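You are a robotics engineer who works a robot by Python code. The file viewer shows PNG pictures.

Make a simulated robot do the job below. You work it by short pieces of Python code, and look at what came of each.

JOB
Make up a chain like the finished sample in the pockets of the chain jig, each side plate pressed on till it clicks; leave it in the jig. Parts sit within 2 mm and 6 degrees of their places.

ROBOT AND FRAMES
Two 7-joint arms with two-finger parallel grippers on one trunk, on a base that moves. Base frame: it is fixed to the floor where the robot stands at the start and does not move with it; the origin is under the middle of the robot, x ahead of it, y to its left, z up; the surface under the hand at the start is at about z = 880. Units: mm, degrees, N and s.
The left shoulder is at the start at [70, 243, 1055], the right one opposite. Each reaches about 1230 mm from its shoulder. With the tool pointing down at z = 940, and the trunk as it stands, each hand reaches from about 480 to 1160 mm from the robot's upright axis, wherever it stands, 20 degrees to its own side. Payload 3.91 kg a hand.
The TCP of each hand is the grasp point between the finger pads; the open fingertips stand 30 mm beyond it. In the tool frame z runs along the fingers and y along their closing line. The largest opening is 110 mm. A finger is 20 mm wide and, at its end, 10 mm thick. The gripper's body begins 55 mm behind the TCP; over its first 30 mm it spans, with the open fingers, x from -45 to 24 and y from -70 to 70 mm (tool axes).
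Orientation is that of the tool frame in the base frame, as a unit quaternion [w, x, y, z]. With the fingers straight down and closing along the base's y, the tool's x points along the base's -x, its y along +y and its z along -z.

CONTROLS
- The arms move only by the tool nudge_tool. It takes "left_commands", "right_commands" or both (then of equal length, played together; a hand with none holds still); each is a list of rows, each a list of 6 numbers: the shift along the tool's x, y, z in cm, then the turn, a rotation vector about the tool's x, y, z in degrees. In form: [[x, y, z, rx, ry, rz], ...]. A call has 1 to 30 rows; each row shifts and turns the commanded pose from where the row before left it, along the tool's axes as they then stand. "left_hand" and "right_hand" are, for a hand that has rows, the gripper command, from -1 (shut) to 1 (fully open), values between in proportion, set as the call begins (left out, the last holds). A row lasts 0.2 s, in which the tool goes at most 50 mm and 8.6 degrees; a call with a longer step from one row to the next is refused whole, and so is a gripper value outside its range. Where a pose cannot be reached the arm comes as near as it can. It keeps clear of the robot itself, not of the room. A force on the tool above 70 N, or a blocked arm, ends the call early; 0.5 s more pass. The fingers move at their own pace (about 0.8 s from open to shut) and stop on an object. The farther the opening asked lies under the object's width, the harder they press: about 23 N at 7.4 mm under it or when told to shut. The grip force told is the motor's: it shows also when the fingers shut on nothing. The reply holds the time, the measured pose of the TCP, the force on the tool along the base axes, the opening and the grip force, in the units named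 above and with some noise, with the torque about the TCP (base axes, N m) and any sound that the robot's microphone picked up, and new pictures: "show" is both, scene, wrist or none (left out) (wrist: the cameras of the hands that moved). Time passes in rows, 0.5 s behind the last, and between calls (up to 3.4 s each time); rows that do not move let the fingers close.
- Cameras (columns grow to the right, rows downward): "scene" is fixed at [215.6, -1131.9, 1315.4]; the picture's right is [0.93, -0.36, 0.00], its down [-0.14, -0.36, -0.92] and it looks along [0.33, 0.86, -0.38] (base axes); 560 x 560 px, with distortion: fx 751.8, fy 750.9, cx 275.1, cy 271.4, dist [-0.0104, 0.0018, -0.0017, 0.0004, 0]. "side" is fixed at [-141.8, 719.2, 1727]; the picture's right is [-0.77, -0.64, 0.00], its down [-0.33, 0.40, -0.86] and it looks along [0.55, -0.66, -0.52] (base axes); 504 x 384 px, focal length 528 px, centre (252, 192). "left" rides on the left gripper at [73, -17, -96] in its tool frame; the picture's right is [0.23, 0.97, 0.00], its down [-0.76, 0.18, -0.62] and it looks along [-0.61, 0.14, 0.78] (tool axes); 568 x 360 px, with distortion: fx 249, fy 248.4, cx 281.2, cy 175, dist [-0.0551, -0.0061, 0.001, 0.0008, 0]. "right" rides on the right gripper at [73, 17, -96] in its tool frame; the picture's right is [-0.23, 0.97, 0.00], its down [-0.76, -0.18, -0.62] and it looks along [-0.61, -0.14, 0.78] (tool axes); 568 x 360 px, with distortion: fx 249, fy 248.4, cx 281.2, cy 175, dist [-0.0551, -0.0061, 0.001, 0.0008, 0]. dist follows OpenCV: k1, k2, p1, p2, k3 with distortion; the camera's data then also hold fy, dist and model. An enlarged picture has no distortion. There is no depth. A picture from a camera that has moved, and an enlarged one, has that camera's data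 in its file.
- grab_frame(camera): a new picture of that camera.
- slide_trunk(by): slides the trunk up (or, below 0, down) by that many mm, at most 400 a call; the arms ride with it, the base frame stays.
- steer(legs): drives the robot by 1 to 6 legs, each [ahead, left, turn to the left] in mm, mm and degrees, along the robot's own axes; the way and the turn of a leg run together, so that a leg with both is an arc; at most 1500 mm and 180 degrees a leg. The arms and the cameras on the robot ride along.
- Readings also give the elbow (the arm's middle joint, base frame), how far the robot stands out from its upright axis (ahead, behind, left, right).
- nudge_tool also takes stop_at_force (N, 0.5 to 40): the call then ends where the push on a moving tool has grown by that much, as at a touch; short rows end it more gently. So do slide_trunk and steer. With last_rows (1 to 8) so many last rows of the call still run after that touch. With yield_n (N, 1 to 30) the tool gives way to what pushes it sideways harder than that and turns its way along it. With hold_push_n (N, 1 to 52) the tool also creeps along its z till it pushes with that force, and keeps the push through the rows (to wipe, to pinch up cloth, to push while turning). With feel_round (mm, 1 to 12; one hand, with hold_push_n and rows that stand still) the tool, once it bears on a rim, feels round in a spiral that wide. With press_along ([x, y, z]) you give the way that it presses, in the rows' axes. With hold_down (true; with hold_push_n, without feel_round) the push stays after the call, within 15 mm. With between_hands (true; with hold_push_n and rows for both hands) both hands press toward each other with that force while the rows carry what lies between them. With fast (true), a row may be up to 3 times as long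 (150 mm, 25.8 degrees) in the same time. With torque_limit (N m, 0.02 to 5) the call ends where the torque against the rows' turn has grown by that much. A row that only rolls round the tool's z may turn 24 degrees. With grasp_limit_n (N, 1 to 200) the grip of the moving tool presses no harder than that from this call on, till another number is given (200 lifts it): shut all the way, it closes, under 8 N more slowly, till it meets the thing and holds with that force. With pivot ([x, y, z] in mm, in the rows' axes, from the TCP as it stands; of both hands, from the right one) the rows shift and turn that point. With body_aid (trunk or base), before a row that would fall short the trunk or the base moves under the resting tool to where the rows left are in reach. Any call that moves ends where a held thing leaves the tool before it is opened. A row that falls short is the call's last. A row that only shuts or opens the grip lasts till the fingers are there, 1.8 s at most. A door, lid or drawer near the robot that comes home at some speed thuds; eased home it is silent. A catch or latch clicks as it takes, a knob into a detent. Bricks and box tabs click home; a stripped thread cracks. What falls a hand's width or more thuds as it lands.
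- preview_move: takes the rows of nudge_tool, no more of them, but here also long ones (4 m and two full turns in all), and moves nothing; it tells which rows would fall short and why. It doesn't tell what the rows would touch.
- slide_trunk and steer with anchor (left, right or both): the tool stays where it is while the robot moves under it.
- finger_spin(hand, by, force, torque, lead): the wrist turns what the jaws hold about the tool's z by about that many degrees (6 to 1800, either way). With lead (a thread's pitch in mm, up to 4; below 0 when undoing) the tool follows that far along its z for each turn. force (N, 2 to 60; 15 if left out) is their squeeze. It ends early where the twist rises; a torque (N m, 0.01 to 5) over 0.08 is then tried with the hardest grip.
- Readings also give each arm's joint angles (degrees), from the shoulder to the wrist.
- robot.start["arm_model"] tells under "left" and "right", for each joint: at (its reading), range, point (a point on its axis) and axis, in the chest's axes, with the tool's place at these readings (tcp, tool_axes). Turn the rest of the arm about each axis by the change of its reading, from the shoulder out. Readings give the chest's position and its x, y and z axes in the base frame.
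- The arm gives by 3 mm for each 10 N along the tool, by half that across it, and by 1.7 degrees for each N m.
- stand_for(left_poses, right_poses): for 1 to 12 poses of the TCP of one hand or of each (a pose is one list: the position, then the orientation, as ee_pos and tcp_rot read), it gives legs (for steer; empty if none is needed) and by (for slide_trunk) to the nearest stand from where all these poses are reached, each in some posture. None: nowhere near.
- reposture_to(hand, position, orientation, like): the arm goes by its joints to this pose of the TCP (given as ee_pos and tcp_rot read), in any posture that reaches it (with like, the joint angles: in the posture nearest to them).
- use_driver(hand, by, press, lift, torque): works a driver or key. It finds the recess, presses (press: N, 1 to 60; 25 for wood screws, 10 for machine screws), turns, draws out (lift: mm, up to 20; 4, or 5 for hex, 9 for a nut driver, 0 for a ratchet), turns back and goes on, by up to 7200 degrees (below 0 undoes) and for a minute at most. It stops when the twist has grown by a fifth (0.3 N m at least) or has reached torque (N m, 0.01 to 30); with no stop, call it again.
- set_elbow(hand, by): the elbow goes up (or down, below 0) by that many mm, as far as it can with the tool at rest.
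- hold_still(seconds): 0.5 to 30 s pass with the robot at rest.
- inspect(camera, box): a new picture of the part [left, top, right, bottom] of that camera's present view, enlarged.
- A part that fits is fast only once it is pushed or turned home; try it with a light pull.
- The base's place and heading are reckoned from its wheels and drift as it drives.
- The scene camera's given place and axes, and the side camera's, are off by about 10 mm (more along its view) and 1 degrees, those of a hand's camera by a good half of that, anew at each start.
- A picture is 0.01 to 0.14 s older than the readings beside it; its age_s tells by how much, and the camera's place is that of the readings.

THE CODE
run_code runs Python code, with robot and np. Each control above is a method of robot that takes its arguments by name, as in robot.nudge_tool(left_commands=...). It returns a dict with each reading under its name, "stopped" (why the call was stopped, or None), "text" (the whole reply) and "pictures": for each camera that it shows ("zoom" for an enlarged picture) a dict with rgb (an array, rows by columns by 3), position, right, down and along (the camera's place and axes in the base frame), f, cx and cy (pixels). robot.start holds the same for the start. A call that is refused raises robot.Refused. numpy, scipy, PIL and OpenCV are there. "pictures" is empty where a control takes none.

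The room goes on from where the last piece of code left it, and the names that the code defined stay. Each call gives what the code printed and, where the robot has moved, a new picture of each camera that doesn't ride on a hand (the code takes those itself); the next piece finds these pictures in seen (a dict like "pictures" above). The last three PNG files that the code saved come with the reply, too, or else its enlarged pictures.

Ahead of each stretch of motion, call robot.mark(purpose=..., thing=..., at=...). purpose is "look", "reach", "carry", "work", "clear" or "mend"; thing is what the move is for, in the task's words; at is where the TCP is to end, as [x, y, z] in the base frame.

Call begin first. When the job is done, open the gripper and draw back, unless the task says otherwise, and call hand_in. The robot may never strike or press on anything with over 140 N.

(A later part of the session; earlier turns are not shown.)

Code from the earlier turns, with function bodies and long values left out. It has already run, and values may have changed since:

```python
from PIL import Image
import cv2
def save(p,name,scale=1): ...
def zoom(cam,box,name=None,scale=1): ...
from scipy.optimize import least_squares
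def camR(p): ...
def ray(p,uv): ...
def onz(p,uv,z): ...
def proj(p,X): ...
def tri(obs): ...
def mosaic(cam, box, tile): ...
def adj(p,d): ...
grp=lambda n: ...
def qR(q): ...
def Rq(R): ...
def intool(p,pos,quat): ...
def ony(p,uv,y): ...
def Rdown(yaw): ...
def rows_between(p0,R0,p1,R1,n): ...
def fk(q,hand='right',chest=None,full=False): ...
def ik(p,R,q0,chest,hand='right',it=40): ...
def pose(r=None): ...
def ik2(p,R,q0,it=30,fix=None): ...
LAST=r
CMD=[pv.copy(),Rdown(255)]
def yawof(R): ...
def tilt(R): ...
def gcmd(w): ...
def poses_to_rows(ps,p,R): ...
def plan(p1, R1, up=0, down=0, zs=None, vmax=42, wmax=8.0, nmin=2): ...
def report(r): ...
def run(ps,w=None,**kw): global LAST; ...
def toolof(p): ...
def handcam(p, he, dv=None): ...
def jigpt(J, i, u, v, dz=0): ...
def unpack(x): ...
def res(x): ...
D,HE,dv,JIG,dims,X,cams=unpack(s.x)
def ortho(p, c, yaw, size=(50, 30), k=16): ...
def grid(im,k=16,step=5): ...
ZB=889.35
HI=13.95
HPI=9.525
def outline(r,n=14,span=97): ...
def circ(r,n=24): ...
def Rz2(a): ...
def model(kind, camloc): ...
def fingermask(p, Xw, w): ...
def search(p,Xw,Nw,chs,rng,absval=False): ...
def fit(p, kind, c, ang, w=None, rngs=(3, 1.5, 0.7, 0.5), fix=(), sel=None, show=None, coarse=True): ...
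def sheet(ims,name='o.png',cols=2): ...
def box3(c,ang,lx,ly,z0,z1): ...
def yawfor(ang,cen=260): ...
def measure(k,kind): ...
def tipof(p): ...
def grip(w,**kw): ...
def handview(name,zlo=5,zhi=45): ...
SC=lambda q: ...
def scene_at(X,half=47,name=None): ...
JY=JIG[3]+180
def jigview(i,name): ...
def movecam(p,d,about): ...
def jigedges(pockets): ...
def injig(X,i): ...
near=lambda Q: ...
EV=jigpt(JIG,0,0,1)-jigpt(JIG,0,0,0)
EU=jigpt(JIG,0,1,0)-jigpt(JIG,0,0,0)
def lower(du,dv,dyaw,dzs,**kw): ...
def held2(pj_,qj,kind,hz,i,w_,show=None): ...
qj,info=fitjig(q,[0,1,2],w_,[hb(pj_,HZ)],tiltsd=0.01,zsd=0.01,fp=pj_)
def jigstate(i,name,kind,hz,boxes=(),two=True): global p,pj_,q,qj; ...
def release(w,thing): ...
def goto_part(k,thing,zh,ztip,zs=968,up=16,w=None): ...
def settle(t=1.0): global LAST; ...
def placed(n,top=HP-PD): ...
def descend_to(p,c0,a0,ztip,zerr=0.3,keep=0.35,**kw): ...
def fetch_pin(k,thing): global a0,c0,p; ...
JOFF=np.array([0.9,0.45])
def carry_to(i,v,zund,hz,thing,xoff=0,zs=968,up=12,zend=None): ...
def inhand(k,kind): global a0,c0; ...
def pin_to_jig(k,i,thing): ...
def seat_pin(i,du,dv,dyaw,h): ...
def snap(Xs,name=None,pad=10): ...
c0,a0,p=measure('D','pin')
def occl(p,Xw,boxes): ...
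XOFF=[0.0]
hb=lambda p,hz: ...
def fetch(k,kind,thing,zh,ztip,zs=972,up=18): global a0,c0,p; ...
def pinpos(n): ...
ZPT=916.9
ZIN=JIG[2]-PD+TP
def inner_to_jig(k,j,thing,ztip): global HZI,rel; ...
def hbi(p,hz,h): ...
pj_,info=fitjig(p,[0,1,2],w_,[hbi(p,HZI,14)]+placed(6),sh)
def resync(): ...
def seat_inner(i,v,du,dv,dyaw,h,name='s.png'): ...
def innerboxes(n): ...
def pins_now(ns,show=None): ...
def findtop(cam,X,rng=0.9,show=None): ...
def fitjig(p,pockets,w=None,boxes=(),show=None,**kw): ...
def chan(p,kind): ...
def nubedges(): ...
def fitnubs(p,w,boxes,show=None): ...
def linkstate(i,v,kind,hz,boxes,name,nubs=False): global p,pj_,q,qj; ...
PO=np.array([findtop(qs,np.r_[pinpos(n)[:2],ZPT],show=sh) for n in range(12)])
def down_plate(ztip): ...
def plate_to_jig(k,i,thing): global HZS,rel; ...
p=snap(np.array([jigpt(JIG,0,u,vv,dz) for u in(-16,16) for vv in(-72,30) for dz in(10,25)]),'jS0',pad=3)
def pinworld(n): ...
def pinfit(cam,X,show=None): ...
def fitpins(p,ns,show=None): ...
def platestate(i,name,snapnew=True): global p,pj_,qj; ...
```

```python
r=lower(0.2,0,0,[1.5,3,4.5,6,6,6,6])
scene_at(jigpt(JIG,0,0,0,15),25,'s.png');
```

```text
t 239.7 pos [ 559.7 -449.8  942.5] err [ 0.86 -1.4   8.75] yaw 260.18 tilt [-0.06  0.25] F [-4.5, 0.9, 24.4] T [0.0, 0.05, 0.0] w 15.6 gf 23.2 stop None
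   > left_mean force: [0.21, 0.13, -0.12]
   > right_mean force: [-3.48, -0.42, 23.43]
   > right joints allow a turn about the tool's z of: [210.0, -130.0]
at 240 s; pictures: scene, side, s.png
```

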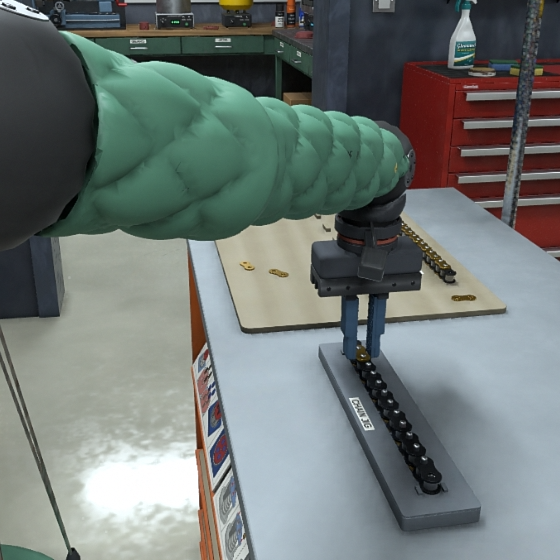

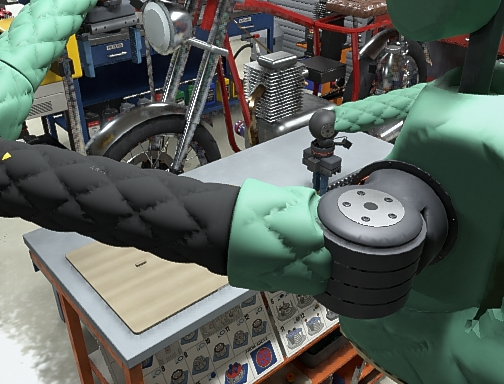

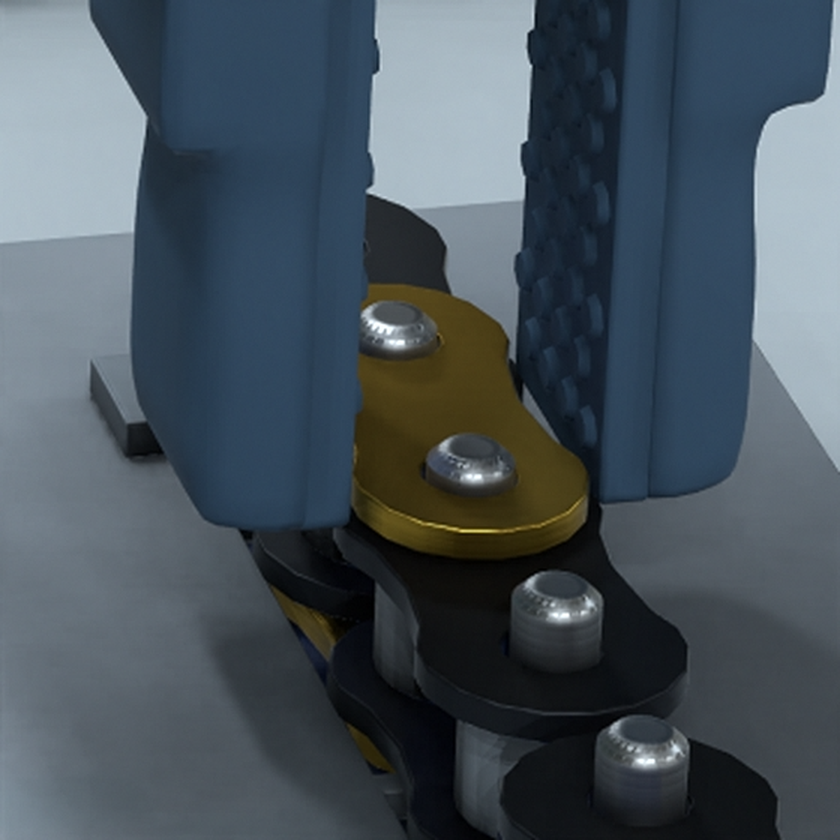

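```python
lower(-0.2,0,0,[-3,-6,-7.8])
grip(20)
lower(0,0,0,[-2.5,-5,-6])
grip(8); settle(0.5)
q=scene_at(jigpt(JIG,0,0,0,15),25,'s.png')
def handpins(i,name):
    global p,pj_
    p=snap(np.array([jigpt(JIG,i,u,vv,dz) for u in(-16,16) for vv in(-72,30) for dz in(0,25)]),name,pad=3); ns=[n for n in(2*i+2,2*i+3,2*i+4) if n<12]
    if ns: pj_,info=fitpins(p,ns)
    else: pj_,info=fitnubs(p,LAST['right_gripper_width'],[(jigpt(JIG,5,0,-19.05),JIG[3],19.2,9.5,ZIN,ZIN+HI)])
    t=injig(tipof(pj_),i); print(info,'\n tip in jig',t,'minus cmd',t-injig(CMD[0]-[0,0,30],i)); 
    Image.fromarray(ortho(pj_,jigpt(JIG,i,0,0,17),JY,(70,44),16)).save('h.png'); return t
t=handpins(0,'pS0')
```

```text
t 240.5 pos [ 561.2 -450.2  943.4] err [ 2.56 -1.84  1.85] yaw 260.18 tilt [-0.24  0.1 ] F [-1.7, -1.5, 4.5] T [-0.09, 0.02, 0.0] w 15.6 gf 22.9 stop None
   > right joints allow a turn about the tool's z of: [210.0, -130.0]
t 242.2 pos [ 559.5 -449.5  944.3] err [ 0.86 -1.14  2.75] yaw 260.18 tilt [-0.15  0.18] F [-0.3, 0.9, -0.5] T [0.0, 0.0, 0.0] w 19.5 gf 0.1 stop None
   > left_mean force: [-0.09, 0.28, 0.24]
   > right_mean force: [0.11, -0.66, 0.26]
   > right joints allow a turn about the tool's z of: [210.0, -130.0]
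t 243.1 pos [ 559.7 -449.7  947.3] err [ 1.06 -1.34 -0.25] yaw 260.18 tilt [-0.06  0.25] F [0.8, -0.2, -0.3] T [0.01, 0.01, -0.04] w 19.5 gf 0.1 stop None
   > right joints allow a turn about the tool's z of: [210.0, -130.0]
t 243.8 pos [ 559.4 -449.6  947. ] err [ 0.76 -1.24 -0.55] yaw 260.18 tilt [-0.15  0.18] F [0.1, 0.7, 0.3] T [0.05, 0.0, -0.04] w 7.1 gf 0.2 stop None
   > left_mean force: [0.23, 0.04, -0.27]
   > right_mean force: [-0.2, -0.04, -0.05]
   > right joints allow a turn about the tool's z of: [210.0, -130.0]
t 244.3 pos [ 559.5 -449.5  946.9] err [ 0.86 -1.14 -0.65] yaw 260.18 tilt [-0.15  0.18] F [-0.5, -0.1, 0.4] T [0.0, -0.02, -0.01] w 7.1 gf 0.1 stop None
   > left_mean force: [0.09, 0.17, -0.25]
   > right_mean force: [0.26, -0.23, 0.29]
{'d': [1.47, 0.04, -0.25, -0.03], 'res': [-0.04, 0.07, -0.0, 0.01, 0.04, -0.09], 'inl': [28, 28, 29]} 
 tip in jig [ 0.46  0.13 19.65] minus cmd [ 2.36 -0.05 -0.16]
at 244 s; pictures: scene, side, s.png, h.png
```

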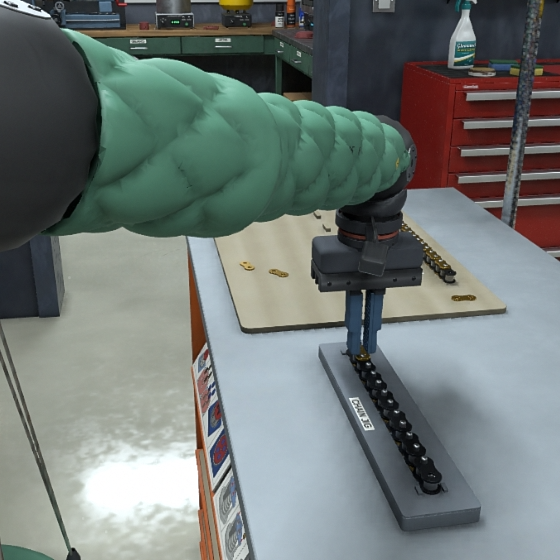

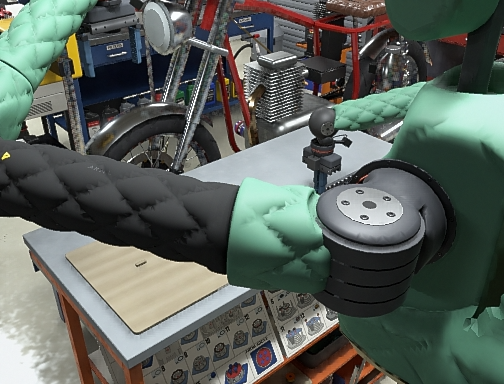

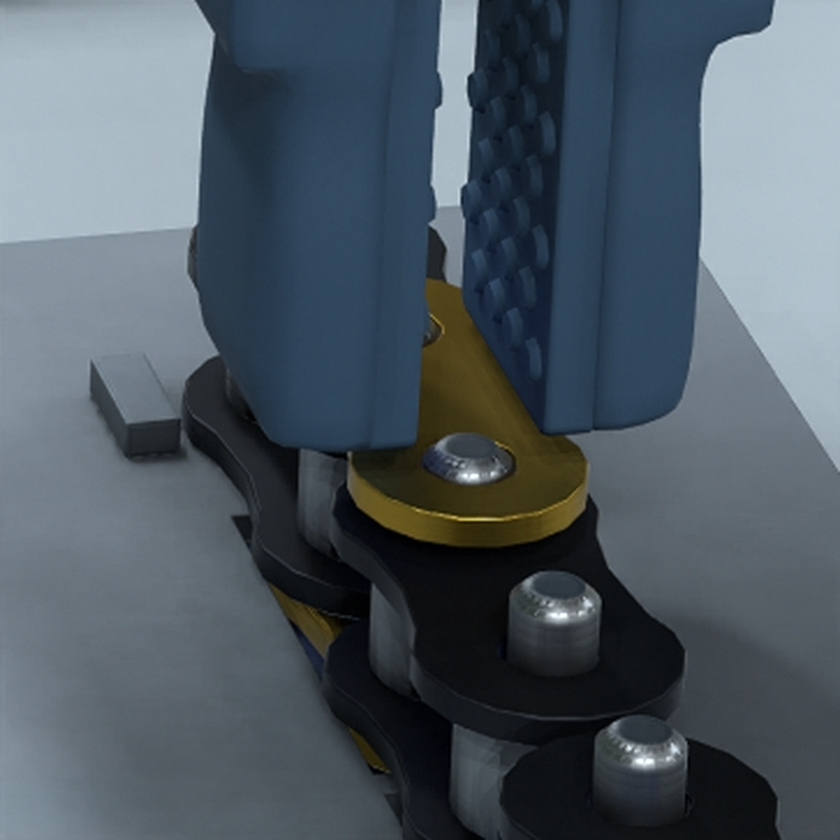

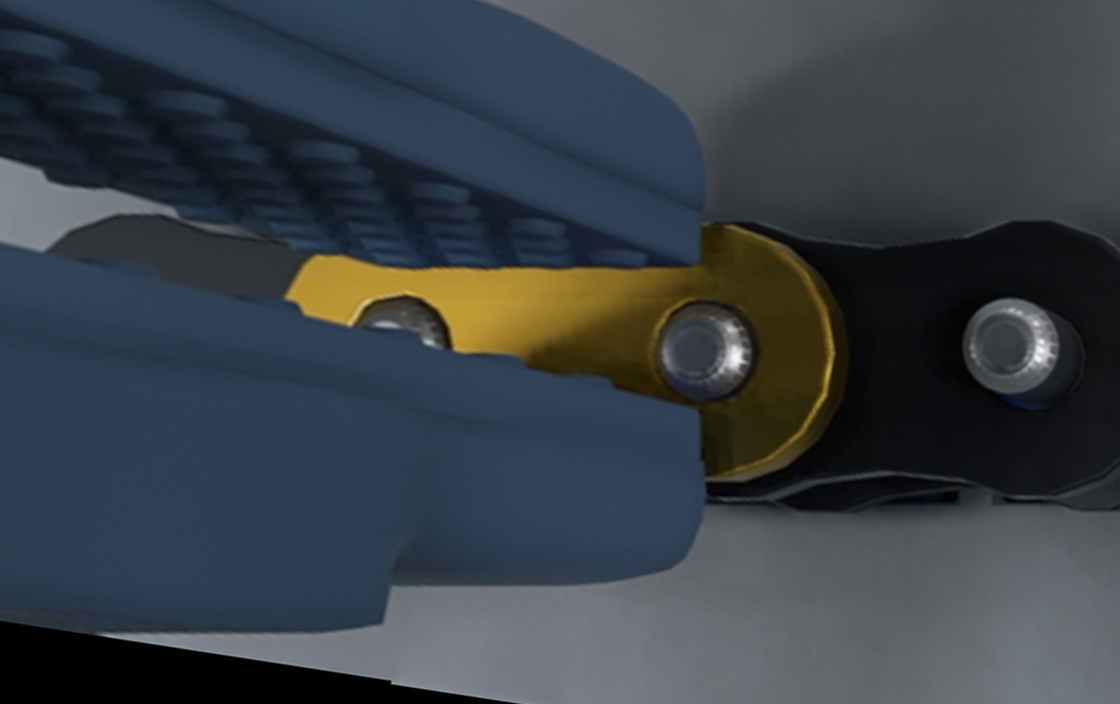

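```python
r=lower(-0.55,0,0,[0.6,1.6,3,5,7,9,11,12,12,12])
scene_at(jigpt(JIG,0,0,0,15),25,'s.png');
t=handpins(0,'pS0b')
```

```text
t 246.4 pos [ 559.  -449.   944.2] err [ 0.9  -0.73  8.65] yaw 260.18 tilt [-0.24  0.1 ] F [-4.0, -1.4, 25.7] T [-0.02, 0.13, -0.01] w 7.1 gf 0.0 stop None
   > left_mean force: [0.23, 0.05, -0.49]
   > right_mean force: [-4.42, -2.68, 25.69]
   > right joints allow a turn about the tool's z of: [210.0, -130.0]
   > heard: snap
{'d': [0.7, -0.15, -0.19, -0.03], 'res': [-0.04, 0.04, 0.01, 0.04, 0.03, -0.08], 'inl': [28, 29, 27]} 
 tip in jig [-0.11 -0.1  16.58] minus cmd [ 2.34 -0.29  8.76]
at 246 s; pictures: scene, side, s.png, h.png
```

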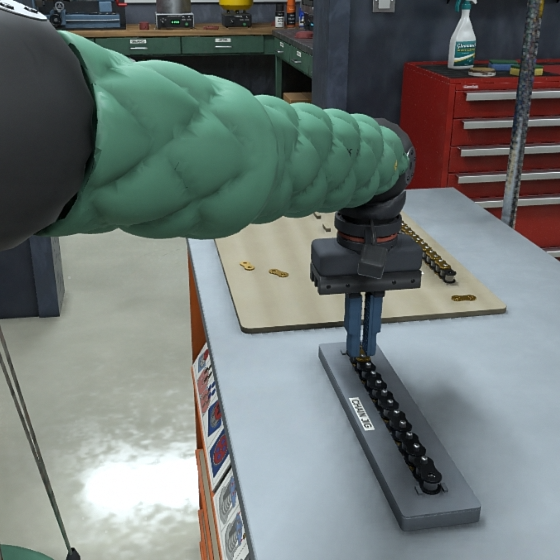

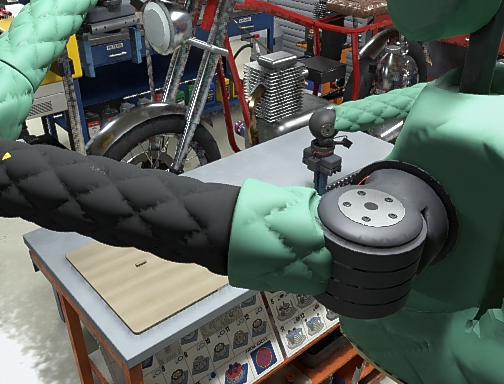

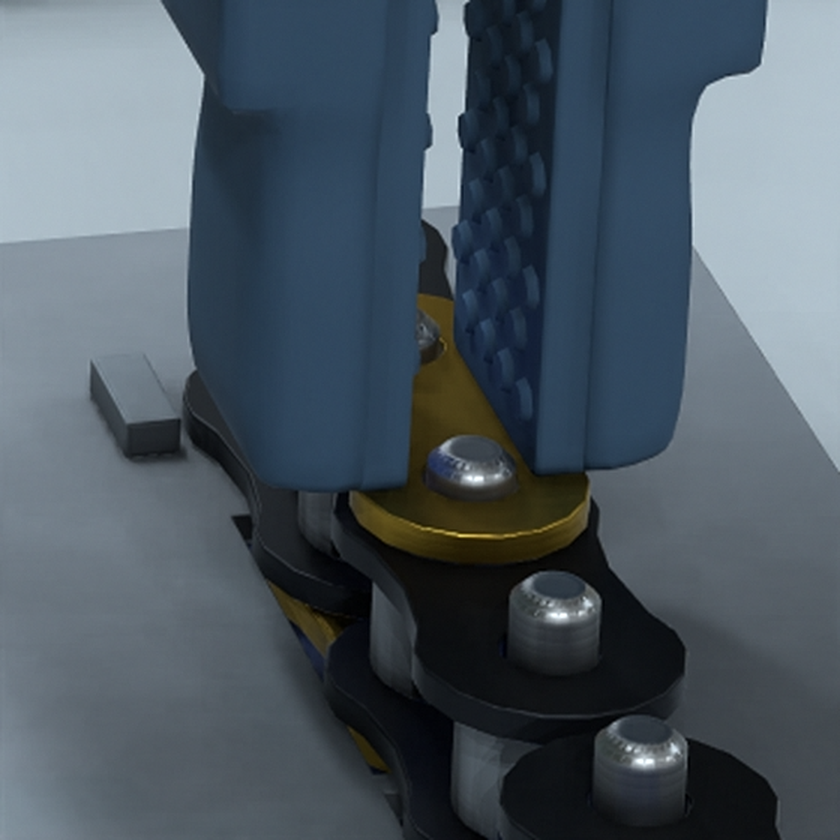

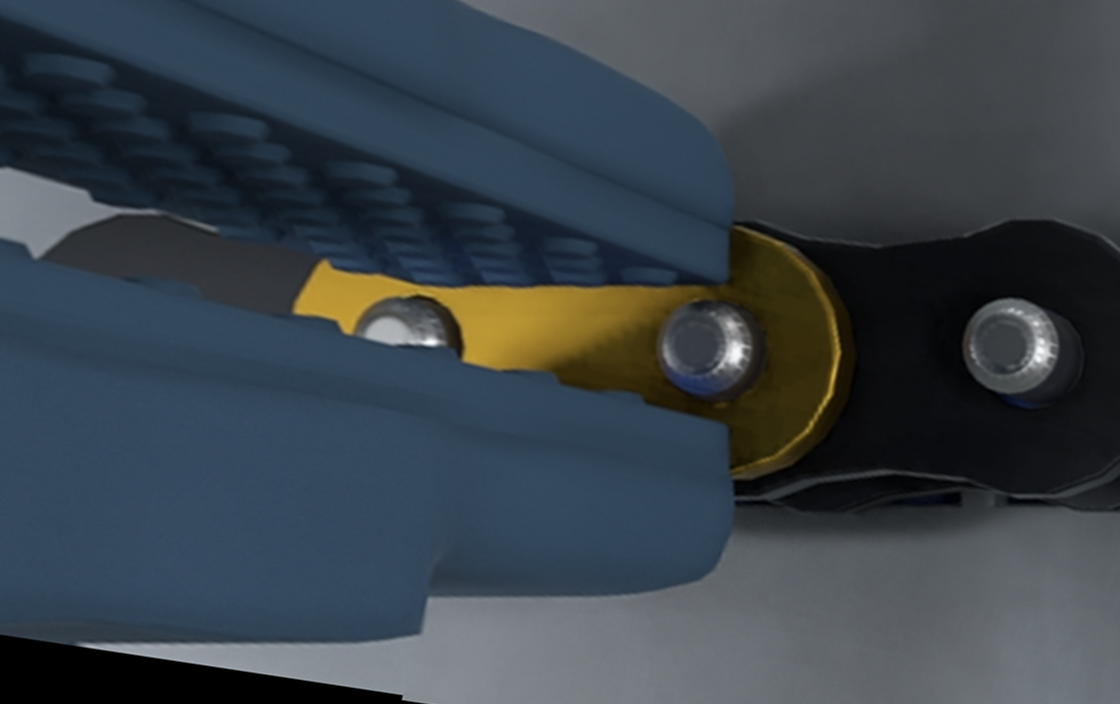

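```python
def next_plate(k,thing,prev):
    global c0,a0,p
    robot.mark(purpose='clear',thing=prev,at=list(CMD[0]+[0,0,17]))
    lower(0,0,0,[-4,-10,-17])
    goto_part(k,thing,931,ZB,zs=966,up=6,w=27); settle(0.5)
    c0,a0,p=measure(k,'side')
next_plate('S2','second side plate','first side plate')
q=scene_at(jigpt(JIG,0,0,0,15),25,'s.png')
```

```text
t 248.1 pos [ 558.8 -448.6  952. ] err [ 0.7  -0.33 -0.55] yaw 260.18 tilt [-0.15  0.18] F [0.4, 0.0, 0.5] T [0.0, 0.02, -0.01] w 7.1 gf 0.2 stop None
   > right joints allow a turn about the tool's z of: [210.0, -130.0]
t 251.4 pos [ 574.6 -143.2  931.4] err [-0.16 -1.12  0.4 ] yaw 297.64 tilt [-0.16 -0.04] F [0.3, 0.1, 0.4] T [0.02, 0.01, -0.03] w 27.4 gf 0.1 stop None
   > right joints allow a turn about the tool's z of: [230.0, -130.0]
t 251.9 pos [ 574.7 -143.2  931.3] err [-0.06 -1.12  0.3 ] yaw 297.64 tilt [-0.16 -0.04] F [-0.5, 0.3, 0.2] T [0.03, 0.02, 0.01] w 27.4 gf 0.1 stop None
   > left_mean force: [-0.23, -0.1, 0.18]
   > right_mean force: [-0.13, -0.07, 0.14]
part S2 [ 573.69 -141.58  889.35] 296.55 {'n': 106, 'inl': 101, 'med': 0.045, 'grow': np.float64(0.07)} vs map [-1.07  0.5 ] -1.0 | cam tcp [ 574.11 -142.73  932.07] err [-0.65 -0.65  1.07] yaw 297.69 [-0.19 -0.05]
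at 252 s; pictures: scene, side, o.png, s.png
```

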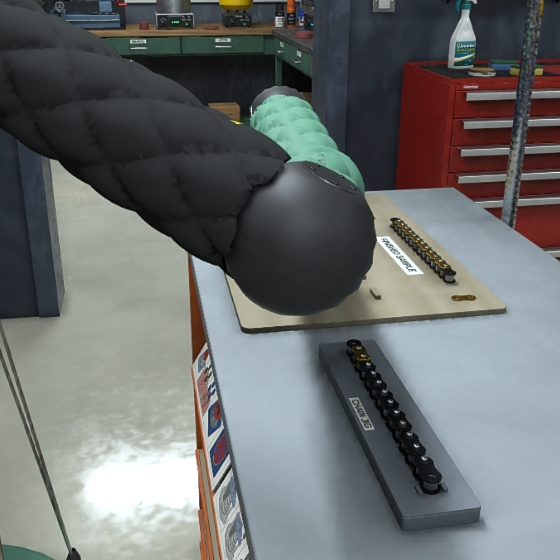

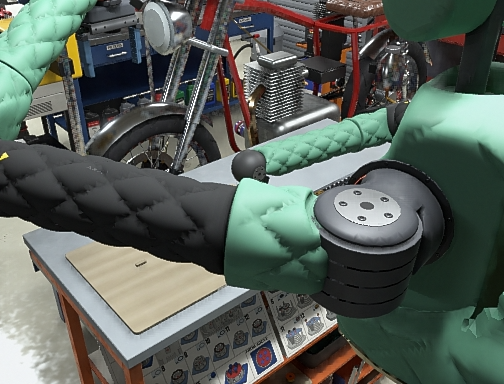

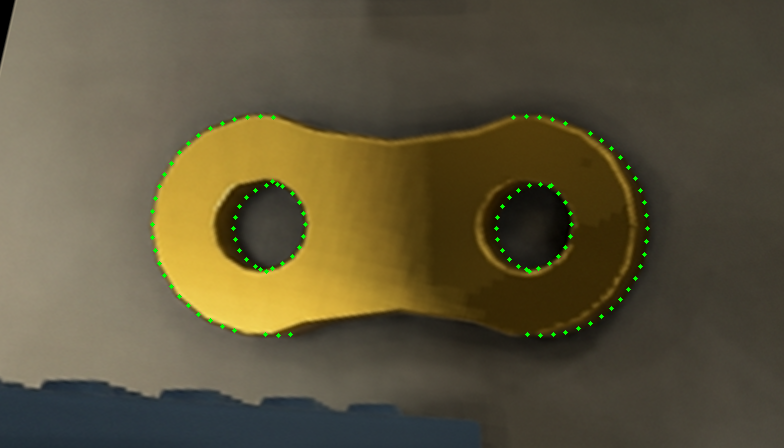

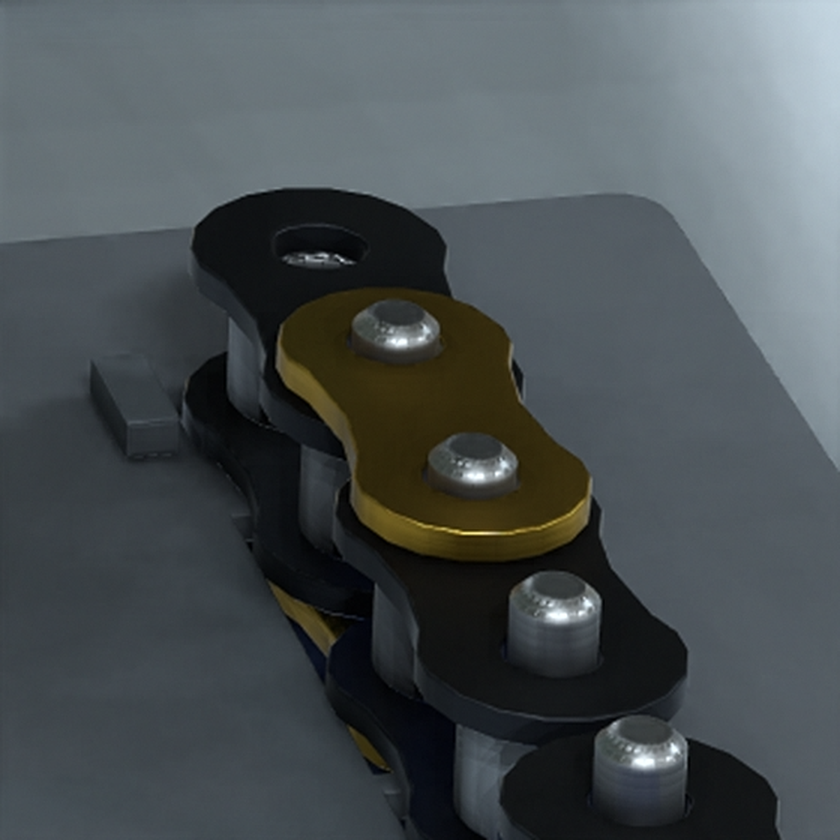

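```python
def update_pins(ns):
    out=pins_now(ns)
    for n,o_ in zip(ns,out):
        if np.abs(o_).max()<0.85: PO[n]=o_
update_pins([2,3,4,5,6])
r=down_plate(ZB-0.6)
c1,a1,p1=measure('S2','side'); print('rel in tool',p1['tR'].T@(c1-p1['tp']))
```

```text
pins [2, 3, 4, 5, 6] [[0.10000000000000087, 0.3500000000000011], [0.250000000000001, 0.30000000000000104], [0.05000000000000082, 7.771561172376096e-16], [0.40000000000000113, 0.05000000000000082], [0.250000000000001, -0.24999999999999944]]
t 253.8 pos [ 574.6 -142.9  919. ] err [ 0.58 -1.63  0.25] yaw 296.50 tilt [-0.22 -0.13] F [0.0, -0.5, 0.9] T [-0.02, -0.03, -0.02] w 27.4 gf 0.1 stop None
   > left_mean force: [-0.02, -0.1, -0.18]
   > right_mean force: [0.47, -1.1, 0.81]
   > right joints allow a turn about the tool's z of: [230.0, -130.0]
part S2 [ 574.83 -142.45  889.35] 296.56 {'n': 106, 'inl': 100, 'med': 0.05, 'grow': np.float64(0.07)} vs map [ 0.07 -0.38] -1.0 | cam tcp [ 575.17 -142.67  920.1 ] err [ 1.15 -1.4   1.35] yaw 296.61 [-0.16 -0.04]
rel in tool [-0.33  0.12 30.75]
at 254 s; pictures: scene, side, o.png
```

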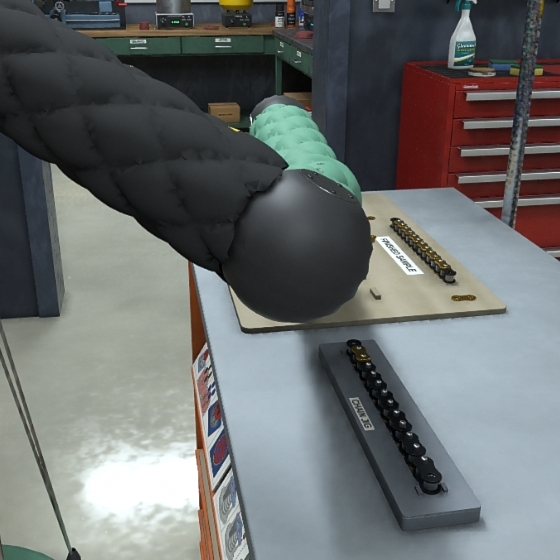

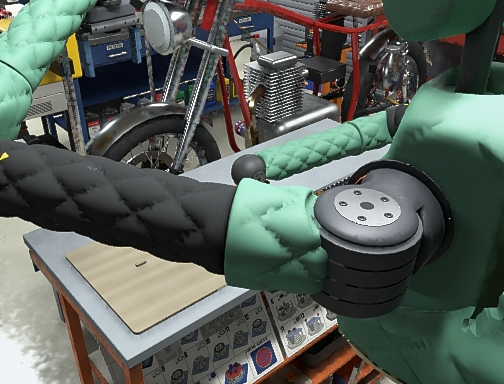

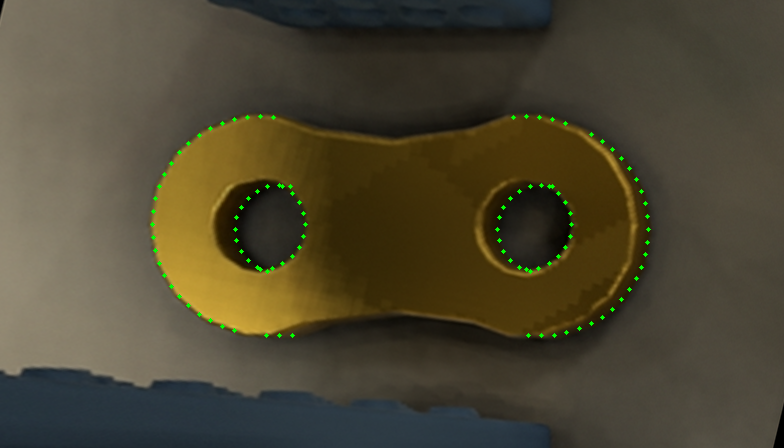

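```python
JOFF[:]=[1.8,0.0]
plate_to_jig('S2',1,'second side plate onto pins 3 and 4')
o=platestate(1,'jS1')
```

```text
t 254.3 pos [ 574.5 -143.3  918.9] err [ 0.48 -2.03  0.15] yaw 296.50 tilt [-0.1   0.06] F [0.2, 0.3, 1.1] T [0.01, 0.0, 0.0] w 15.4 gf 22.5 stop None
   > left_mean force: [-0.02, 0.07, -0.17]
   > right_mean force: [-0.2, -0.01, 1.03]
   > right joints allow a turn about the tool's z of: [230.0, -130.0]
in hand [-0.71 -0.18 30.71] {'n': 47, 'inl': 44, 'med': 0.068, 'grow': np.float64(0.01)}
t 257.4 pos [ 554.5 -487.8  956. ] err [ 2.48 -1.11 -1.  ] yaw 260.34 tilt [-0.03 -0.32] F [-0.4, -0.2, -0.5] T [0.0, -0.01, 0.04] w 15.5 gf 23.3 stop None
   > right joints allow a turn about the tool's z of: [210.0, -130.0]
t 258.7 pos [ 553.5 -486.6  949.1] err [ 1.48  0.09 -0.15] yaw 260.34 tilt [-0.01 -0.16] F [0.4, -0.7, 0.1] T [0.0, 0.01, -0.01] w 15.5 gf 22.7 stop None
   > right joints allow a turn about the tool's z of: [210.0, -130.0]
t 259.2 pos [ 553.4 -486.8  949.1] err [ 1.38 -0.11 -0.15] yaw 260.34 tilt [-0.01 -0.16] F [-0.1, -0.4, 0.6] T [-0.01, 0.01, 0.04] w 15.5 gf 22.8 stop None
   > left_mean force: [0.04, -0.27, -0.08]
   > right_mean force: [0.13, 0.29, 0.04]
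{'d': [0.46, -0.59, -0.28, 0.04], 'res': [0.07, 0.08, 0.01, -0.02, -0.08, -0.06], 'inl': [28, 28, 27]} 
 tip in jig [ 0.45 -0.6  20.28] minus cmd [ 2.25  0.01 -1.23] dyaw 0.21 [ 0.01 -0.07]
  near hole - pin top: hand [ 0.18 -0.52  1.02] scene [0.19 0.15 1.02] both [-0.02 -0.74  1.52] [0.1, 0.1]
  far  hole - pin top: hand [ 0.28 -0.41  1.02] scene [0.04 0.1  1.02] both [ 0.04 -0.5   1.3 ] [0.2, 0.2]
at 259 s; pictures: scene, side, h.png, j.png, o.png
```

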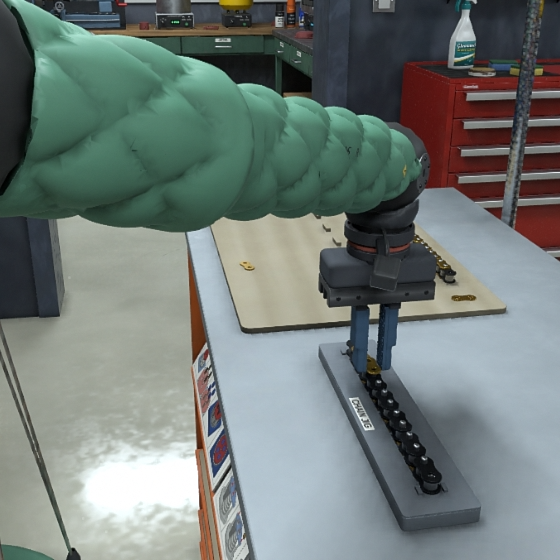

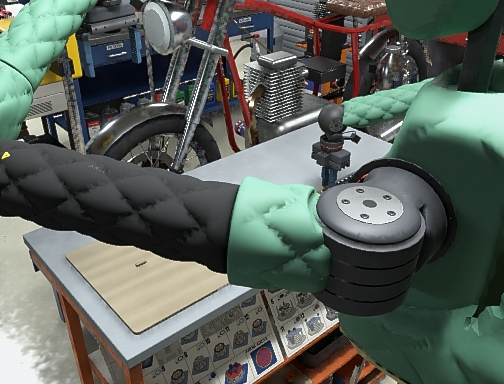

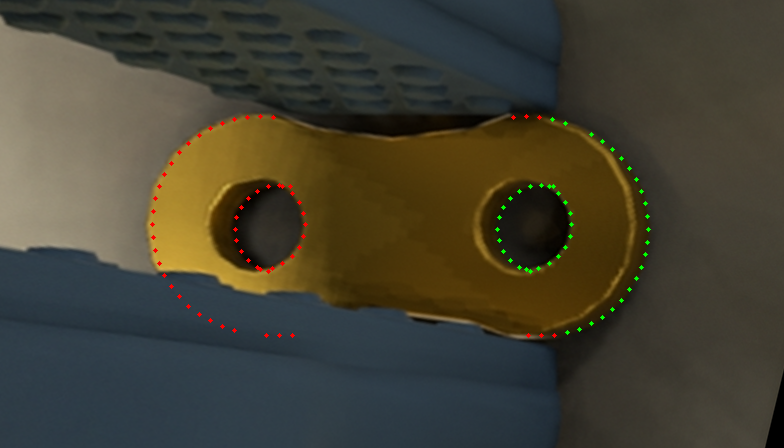

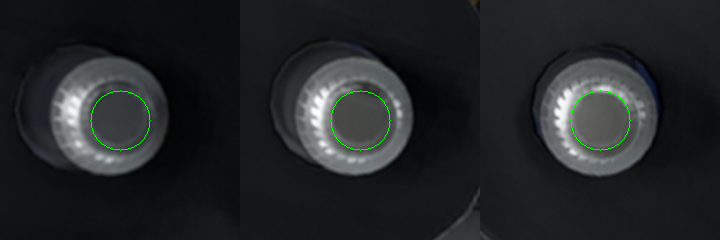

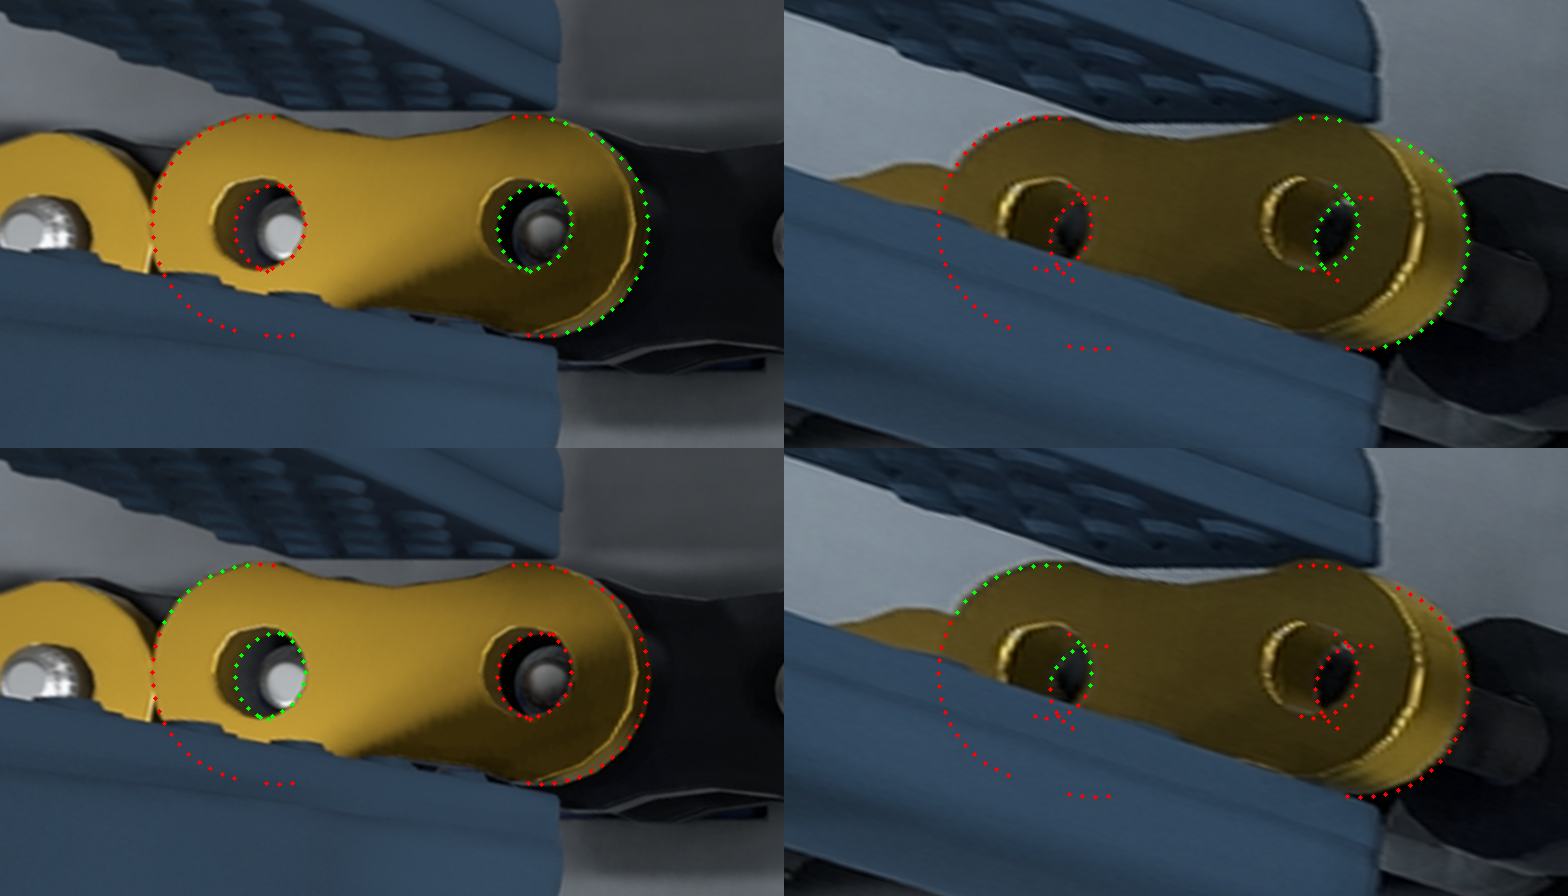

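```python
def set_plate(i,du,dv,gap,extra=0.0,dyaw=0):
    tot=gap+4.3+extra
    r=lower(du,dv,dyaw,[0.3,gap*0.75,gap+1.0,gap+2.6,tot,tot,tot])
    scene_at(jigpt(JIG,i,0,0,15),25,'s.png'); return handpins(i,'ps')
t=set_plate(1,0,0.5,1.4,0.6)
```

```text
t 260.7 pos [ 552.9 -486.6  942.2] err [ 0.79 -0.4  -0.75] yaw 260.34 tilt [ 0.06 -0.25] F [1.2, -0.4, 1.8] T [0.0, -0.08, 0.01] w 15.5 gf 23.1 stop None
   > left_mean force: [-0.4, 0.1, 0.08]
   > right_mean force: [1.32, -0.55, 2.51]
   > right joints allow a turn about the tool's z of: [210.0, -130.0]
{'d': [-0.01, -0.21, 0.03, 0.01], 'res': [0.01, 0.0, 0.01, -0.02, -0.02, 0.02], 'inl': [28, 27, 29]} 
 tip in jig [-0.35  0.03 14.95] minus cmd [ 1.45  0.14 -0.26]
at 261 s; pictures: scene, side, s.png, h.png
```

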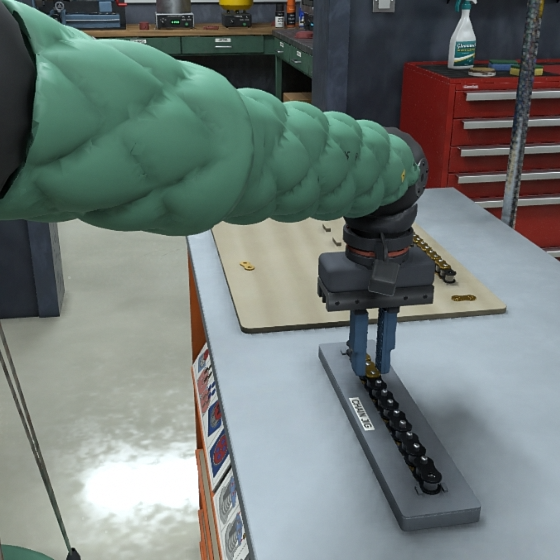

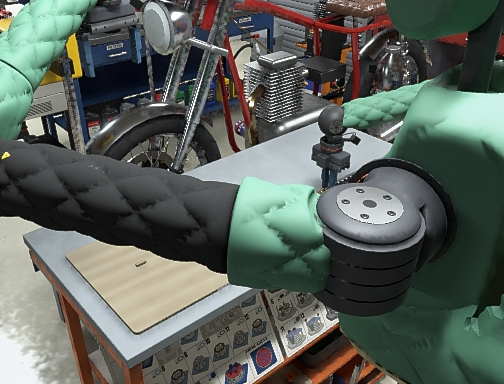

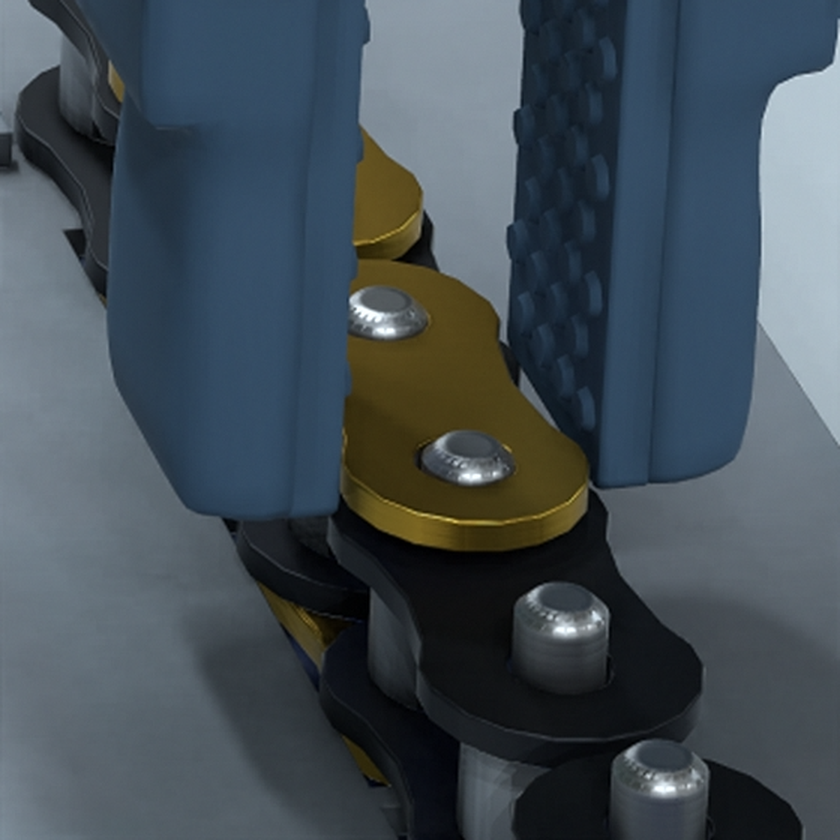

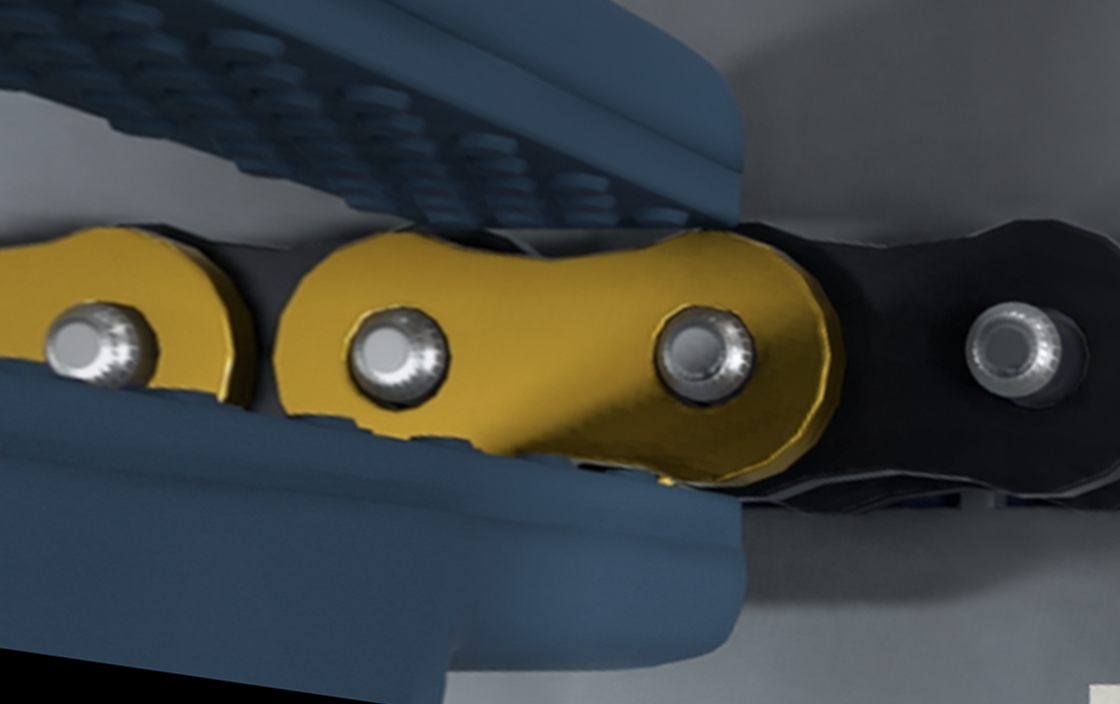

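```python
def press_plate(i,thing,t):
    robot.mark(purpose='work',thing=thing,at=list(jigpt(JIG,i,0,0,16.6+30)))
    cz=injig(CMD[0]-[0,0,30],i)[2]; up=20.8-cz
    grip(20)
    lower(0,0,0,[-up*0.4,-up*0.85,-up])
    grip(8.3); settle(0.5)
    t=handpins(i,'pp'); du=float(np.clip(0.5*(PO[2*i][0]+PO[2*i+1][0])-0.3-t[0],-1,1)); d=t[2]-16.6
    r=lower(du,0,0,[d*0.3,d*0.6,d,d+2,d+4,d+6,d+8,d+9,d+9,d+9])
    scene_at(jigpt(JIG,i,0,0,15),25,'s.png'); handpins(i,'pp2'); return r
r=press_plate(1,'press the second side plate till it clicks',t)
```

```text
t 261.3 pos [ 552.9 -486.9  941.6] err [ 0.79 -0.7  -1.35] yaw 260.18 tilt [-0.09 -0.07] F [0.2, 0.2, -0.7] T [0.03, 0.01, 0.0] w 19.9 gf 0.1 stop None
   > left_mean force: [-0.15, -0.02, 0.09]
   > right_mean force: [0.16, 0.32, 1.52]
   > right joints allow a turn about the tool's z of: [210.0, -130.0]
t 262.3 pos [ 552.5 -487.4  947.3] err [ 0.39 -1.2  -1.24] yaw 260.18 tilt [-0.01 -0.16] F [0.8, -0.4, 0.5] T [0.02, 0.01, 0.01] w 19.9 gf 0.1 stop None
   > right joints allow a turn about the tool's z of: [210.0, -130.0]
t 263.3 pos [ 552.3 -487.3  946.9] err [ 0.19 -1.1  -1.64] yaw 260.18 tilt [-0.09 -0.07] F [0.7, 0.0, 0.1] T [-0.02, -0.02, 0.01] w 9.3 gf 0.0 stop None
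   > left_mean force: [0.1, 0.07, -0.12]
   > right_mean force: [-0.18, -0.11, 0.06]
   > right joints allow a turn about the tool's z of: [210.0, -130.0]
t 263.8 pos [ 552.2 -487.3  946.9] err [ 0.09 -1.1  -1.64] yaw 260.18 tilt [-0.09 -0.07] F [0.0, -0.6, 0.0] T [0.01, -0.01, -0.02] w 9.3 gf 0.0 stop None
   > left_mean force: [-0.04, 0.01, -0.25]
   > right_mean force: [-0.01, 0.44, 0.29]
{'d': [0.54, 0.33, -0.1, 0.04], 'res': [0.06, 0.04, 0.01, -0.03, -0.06, -0.0], 'inl': [28, 27, 28]} 
 tip in jig [-0.49 -0.32 19.02] minus cmd [ 1.31 -0.21 -1.78]
t 265.9 pos [ 554.  -486.9  944.6] err [ 1.54 -0.64  7.48] yaw 260.18 tilt [-0.09 -0.07] F [-3.7, -0.2, 23.0] T [0.02, 0.15, -0.01] w 9.3 gf 0.9 stop None
   > left_mean force: [0.19, 0.69, 0.37]
   > right_mean force: [-3.41, -0.5, 23.5]
   > right joints allow a turn about the tool's z of: [210.0, -130.0]
   > heard: snap
{'d': [0.4, -0.33, -0.25, 0.04], 'res': [0.07, 0.08, 0.01, -0.03, -0.07, -0.05], 'inl': [27, 28, 27]} 
 tip in jig [ 0.81  0.09 16.94] minus cmd [2.25 0.2  7.56]
at 266 s; pictures: scene, side, s.png, h.png
```

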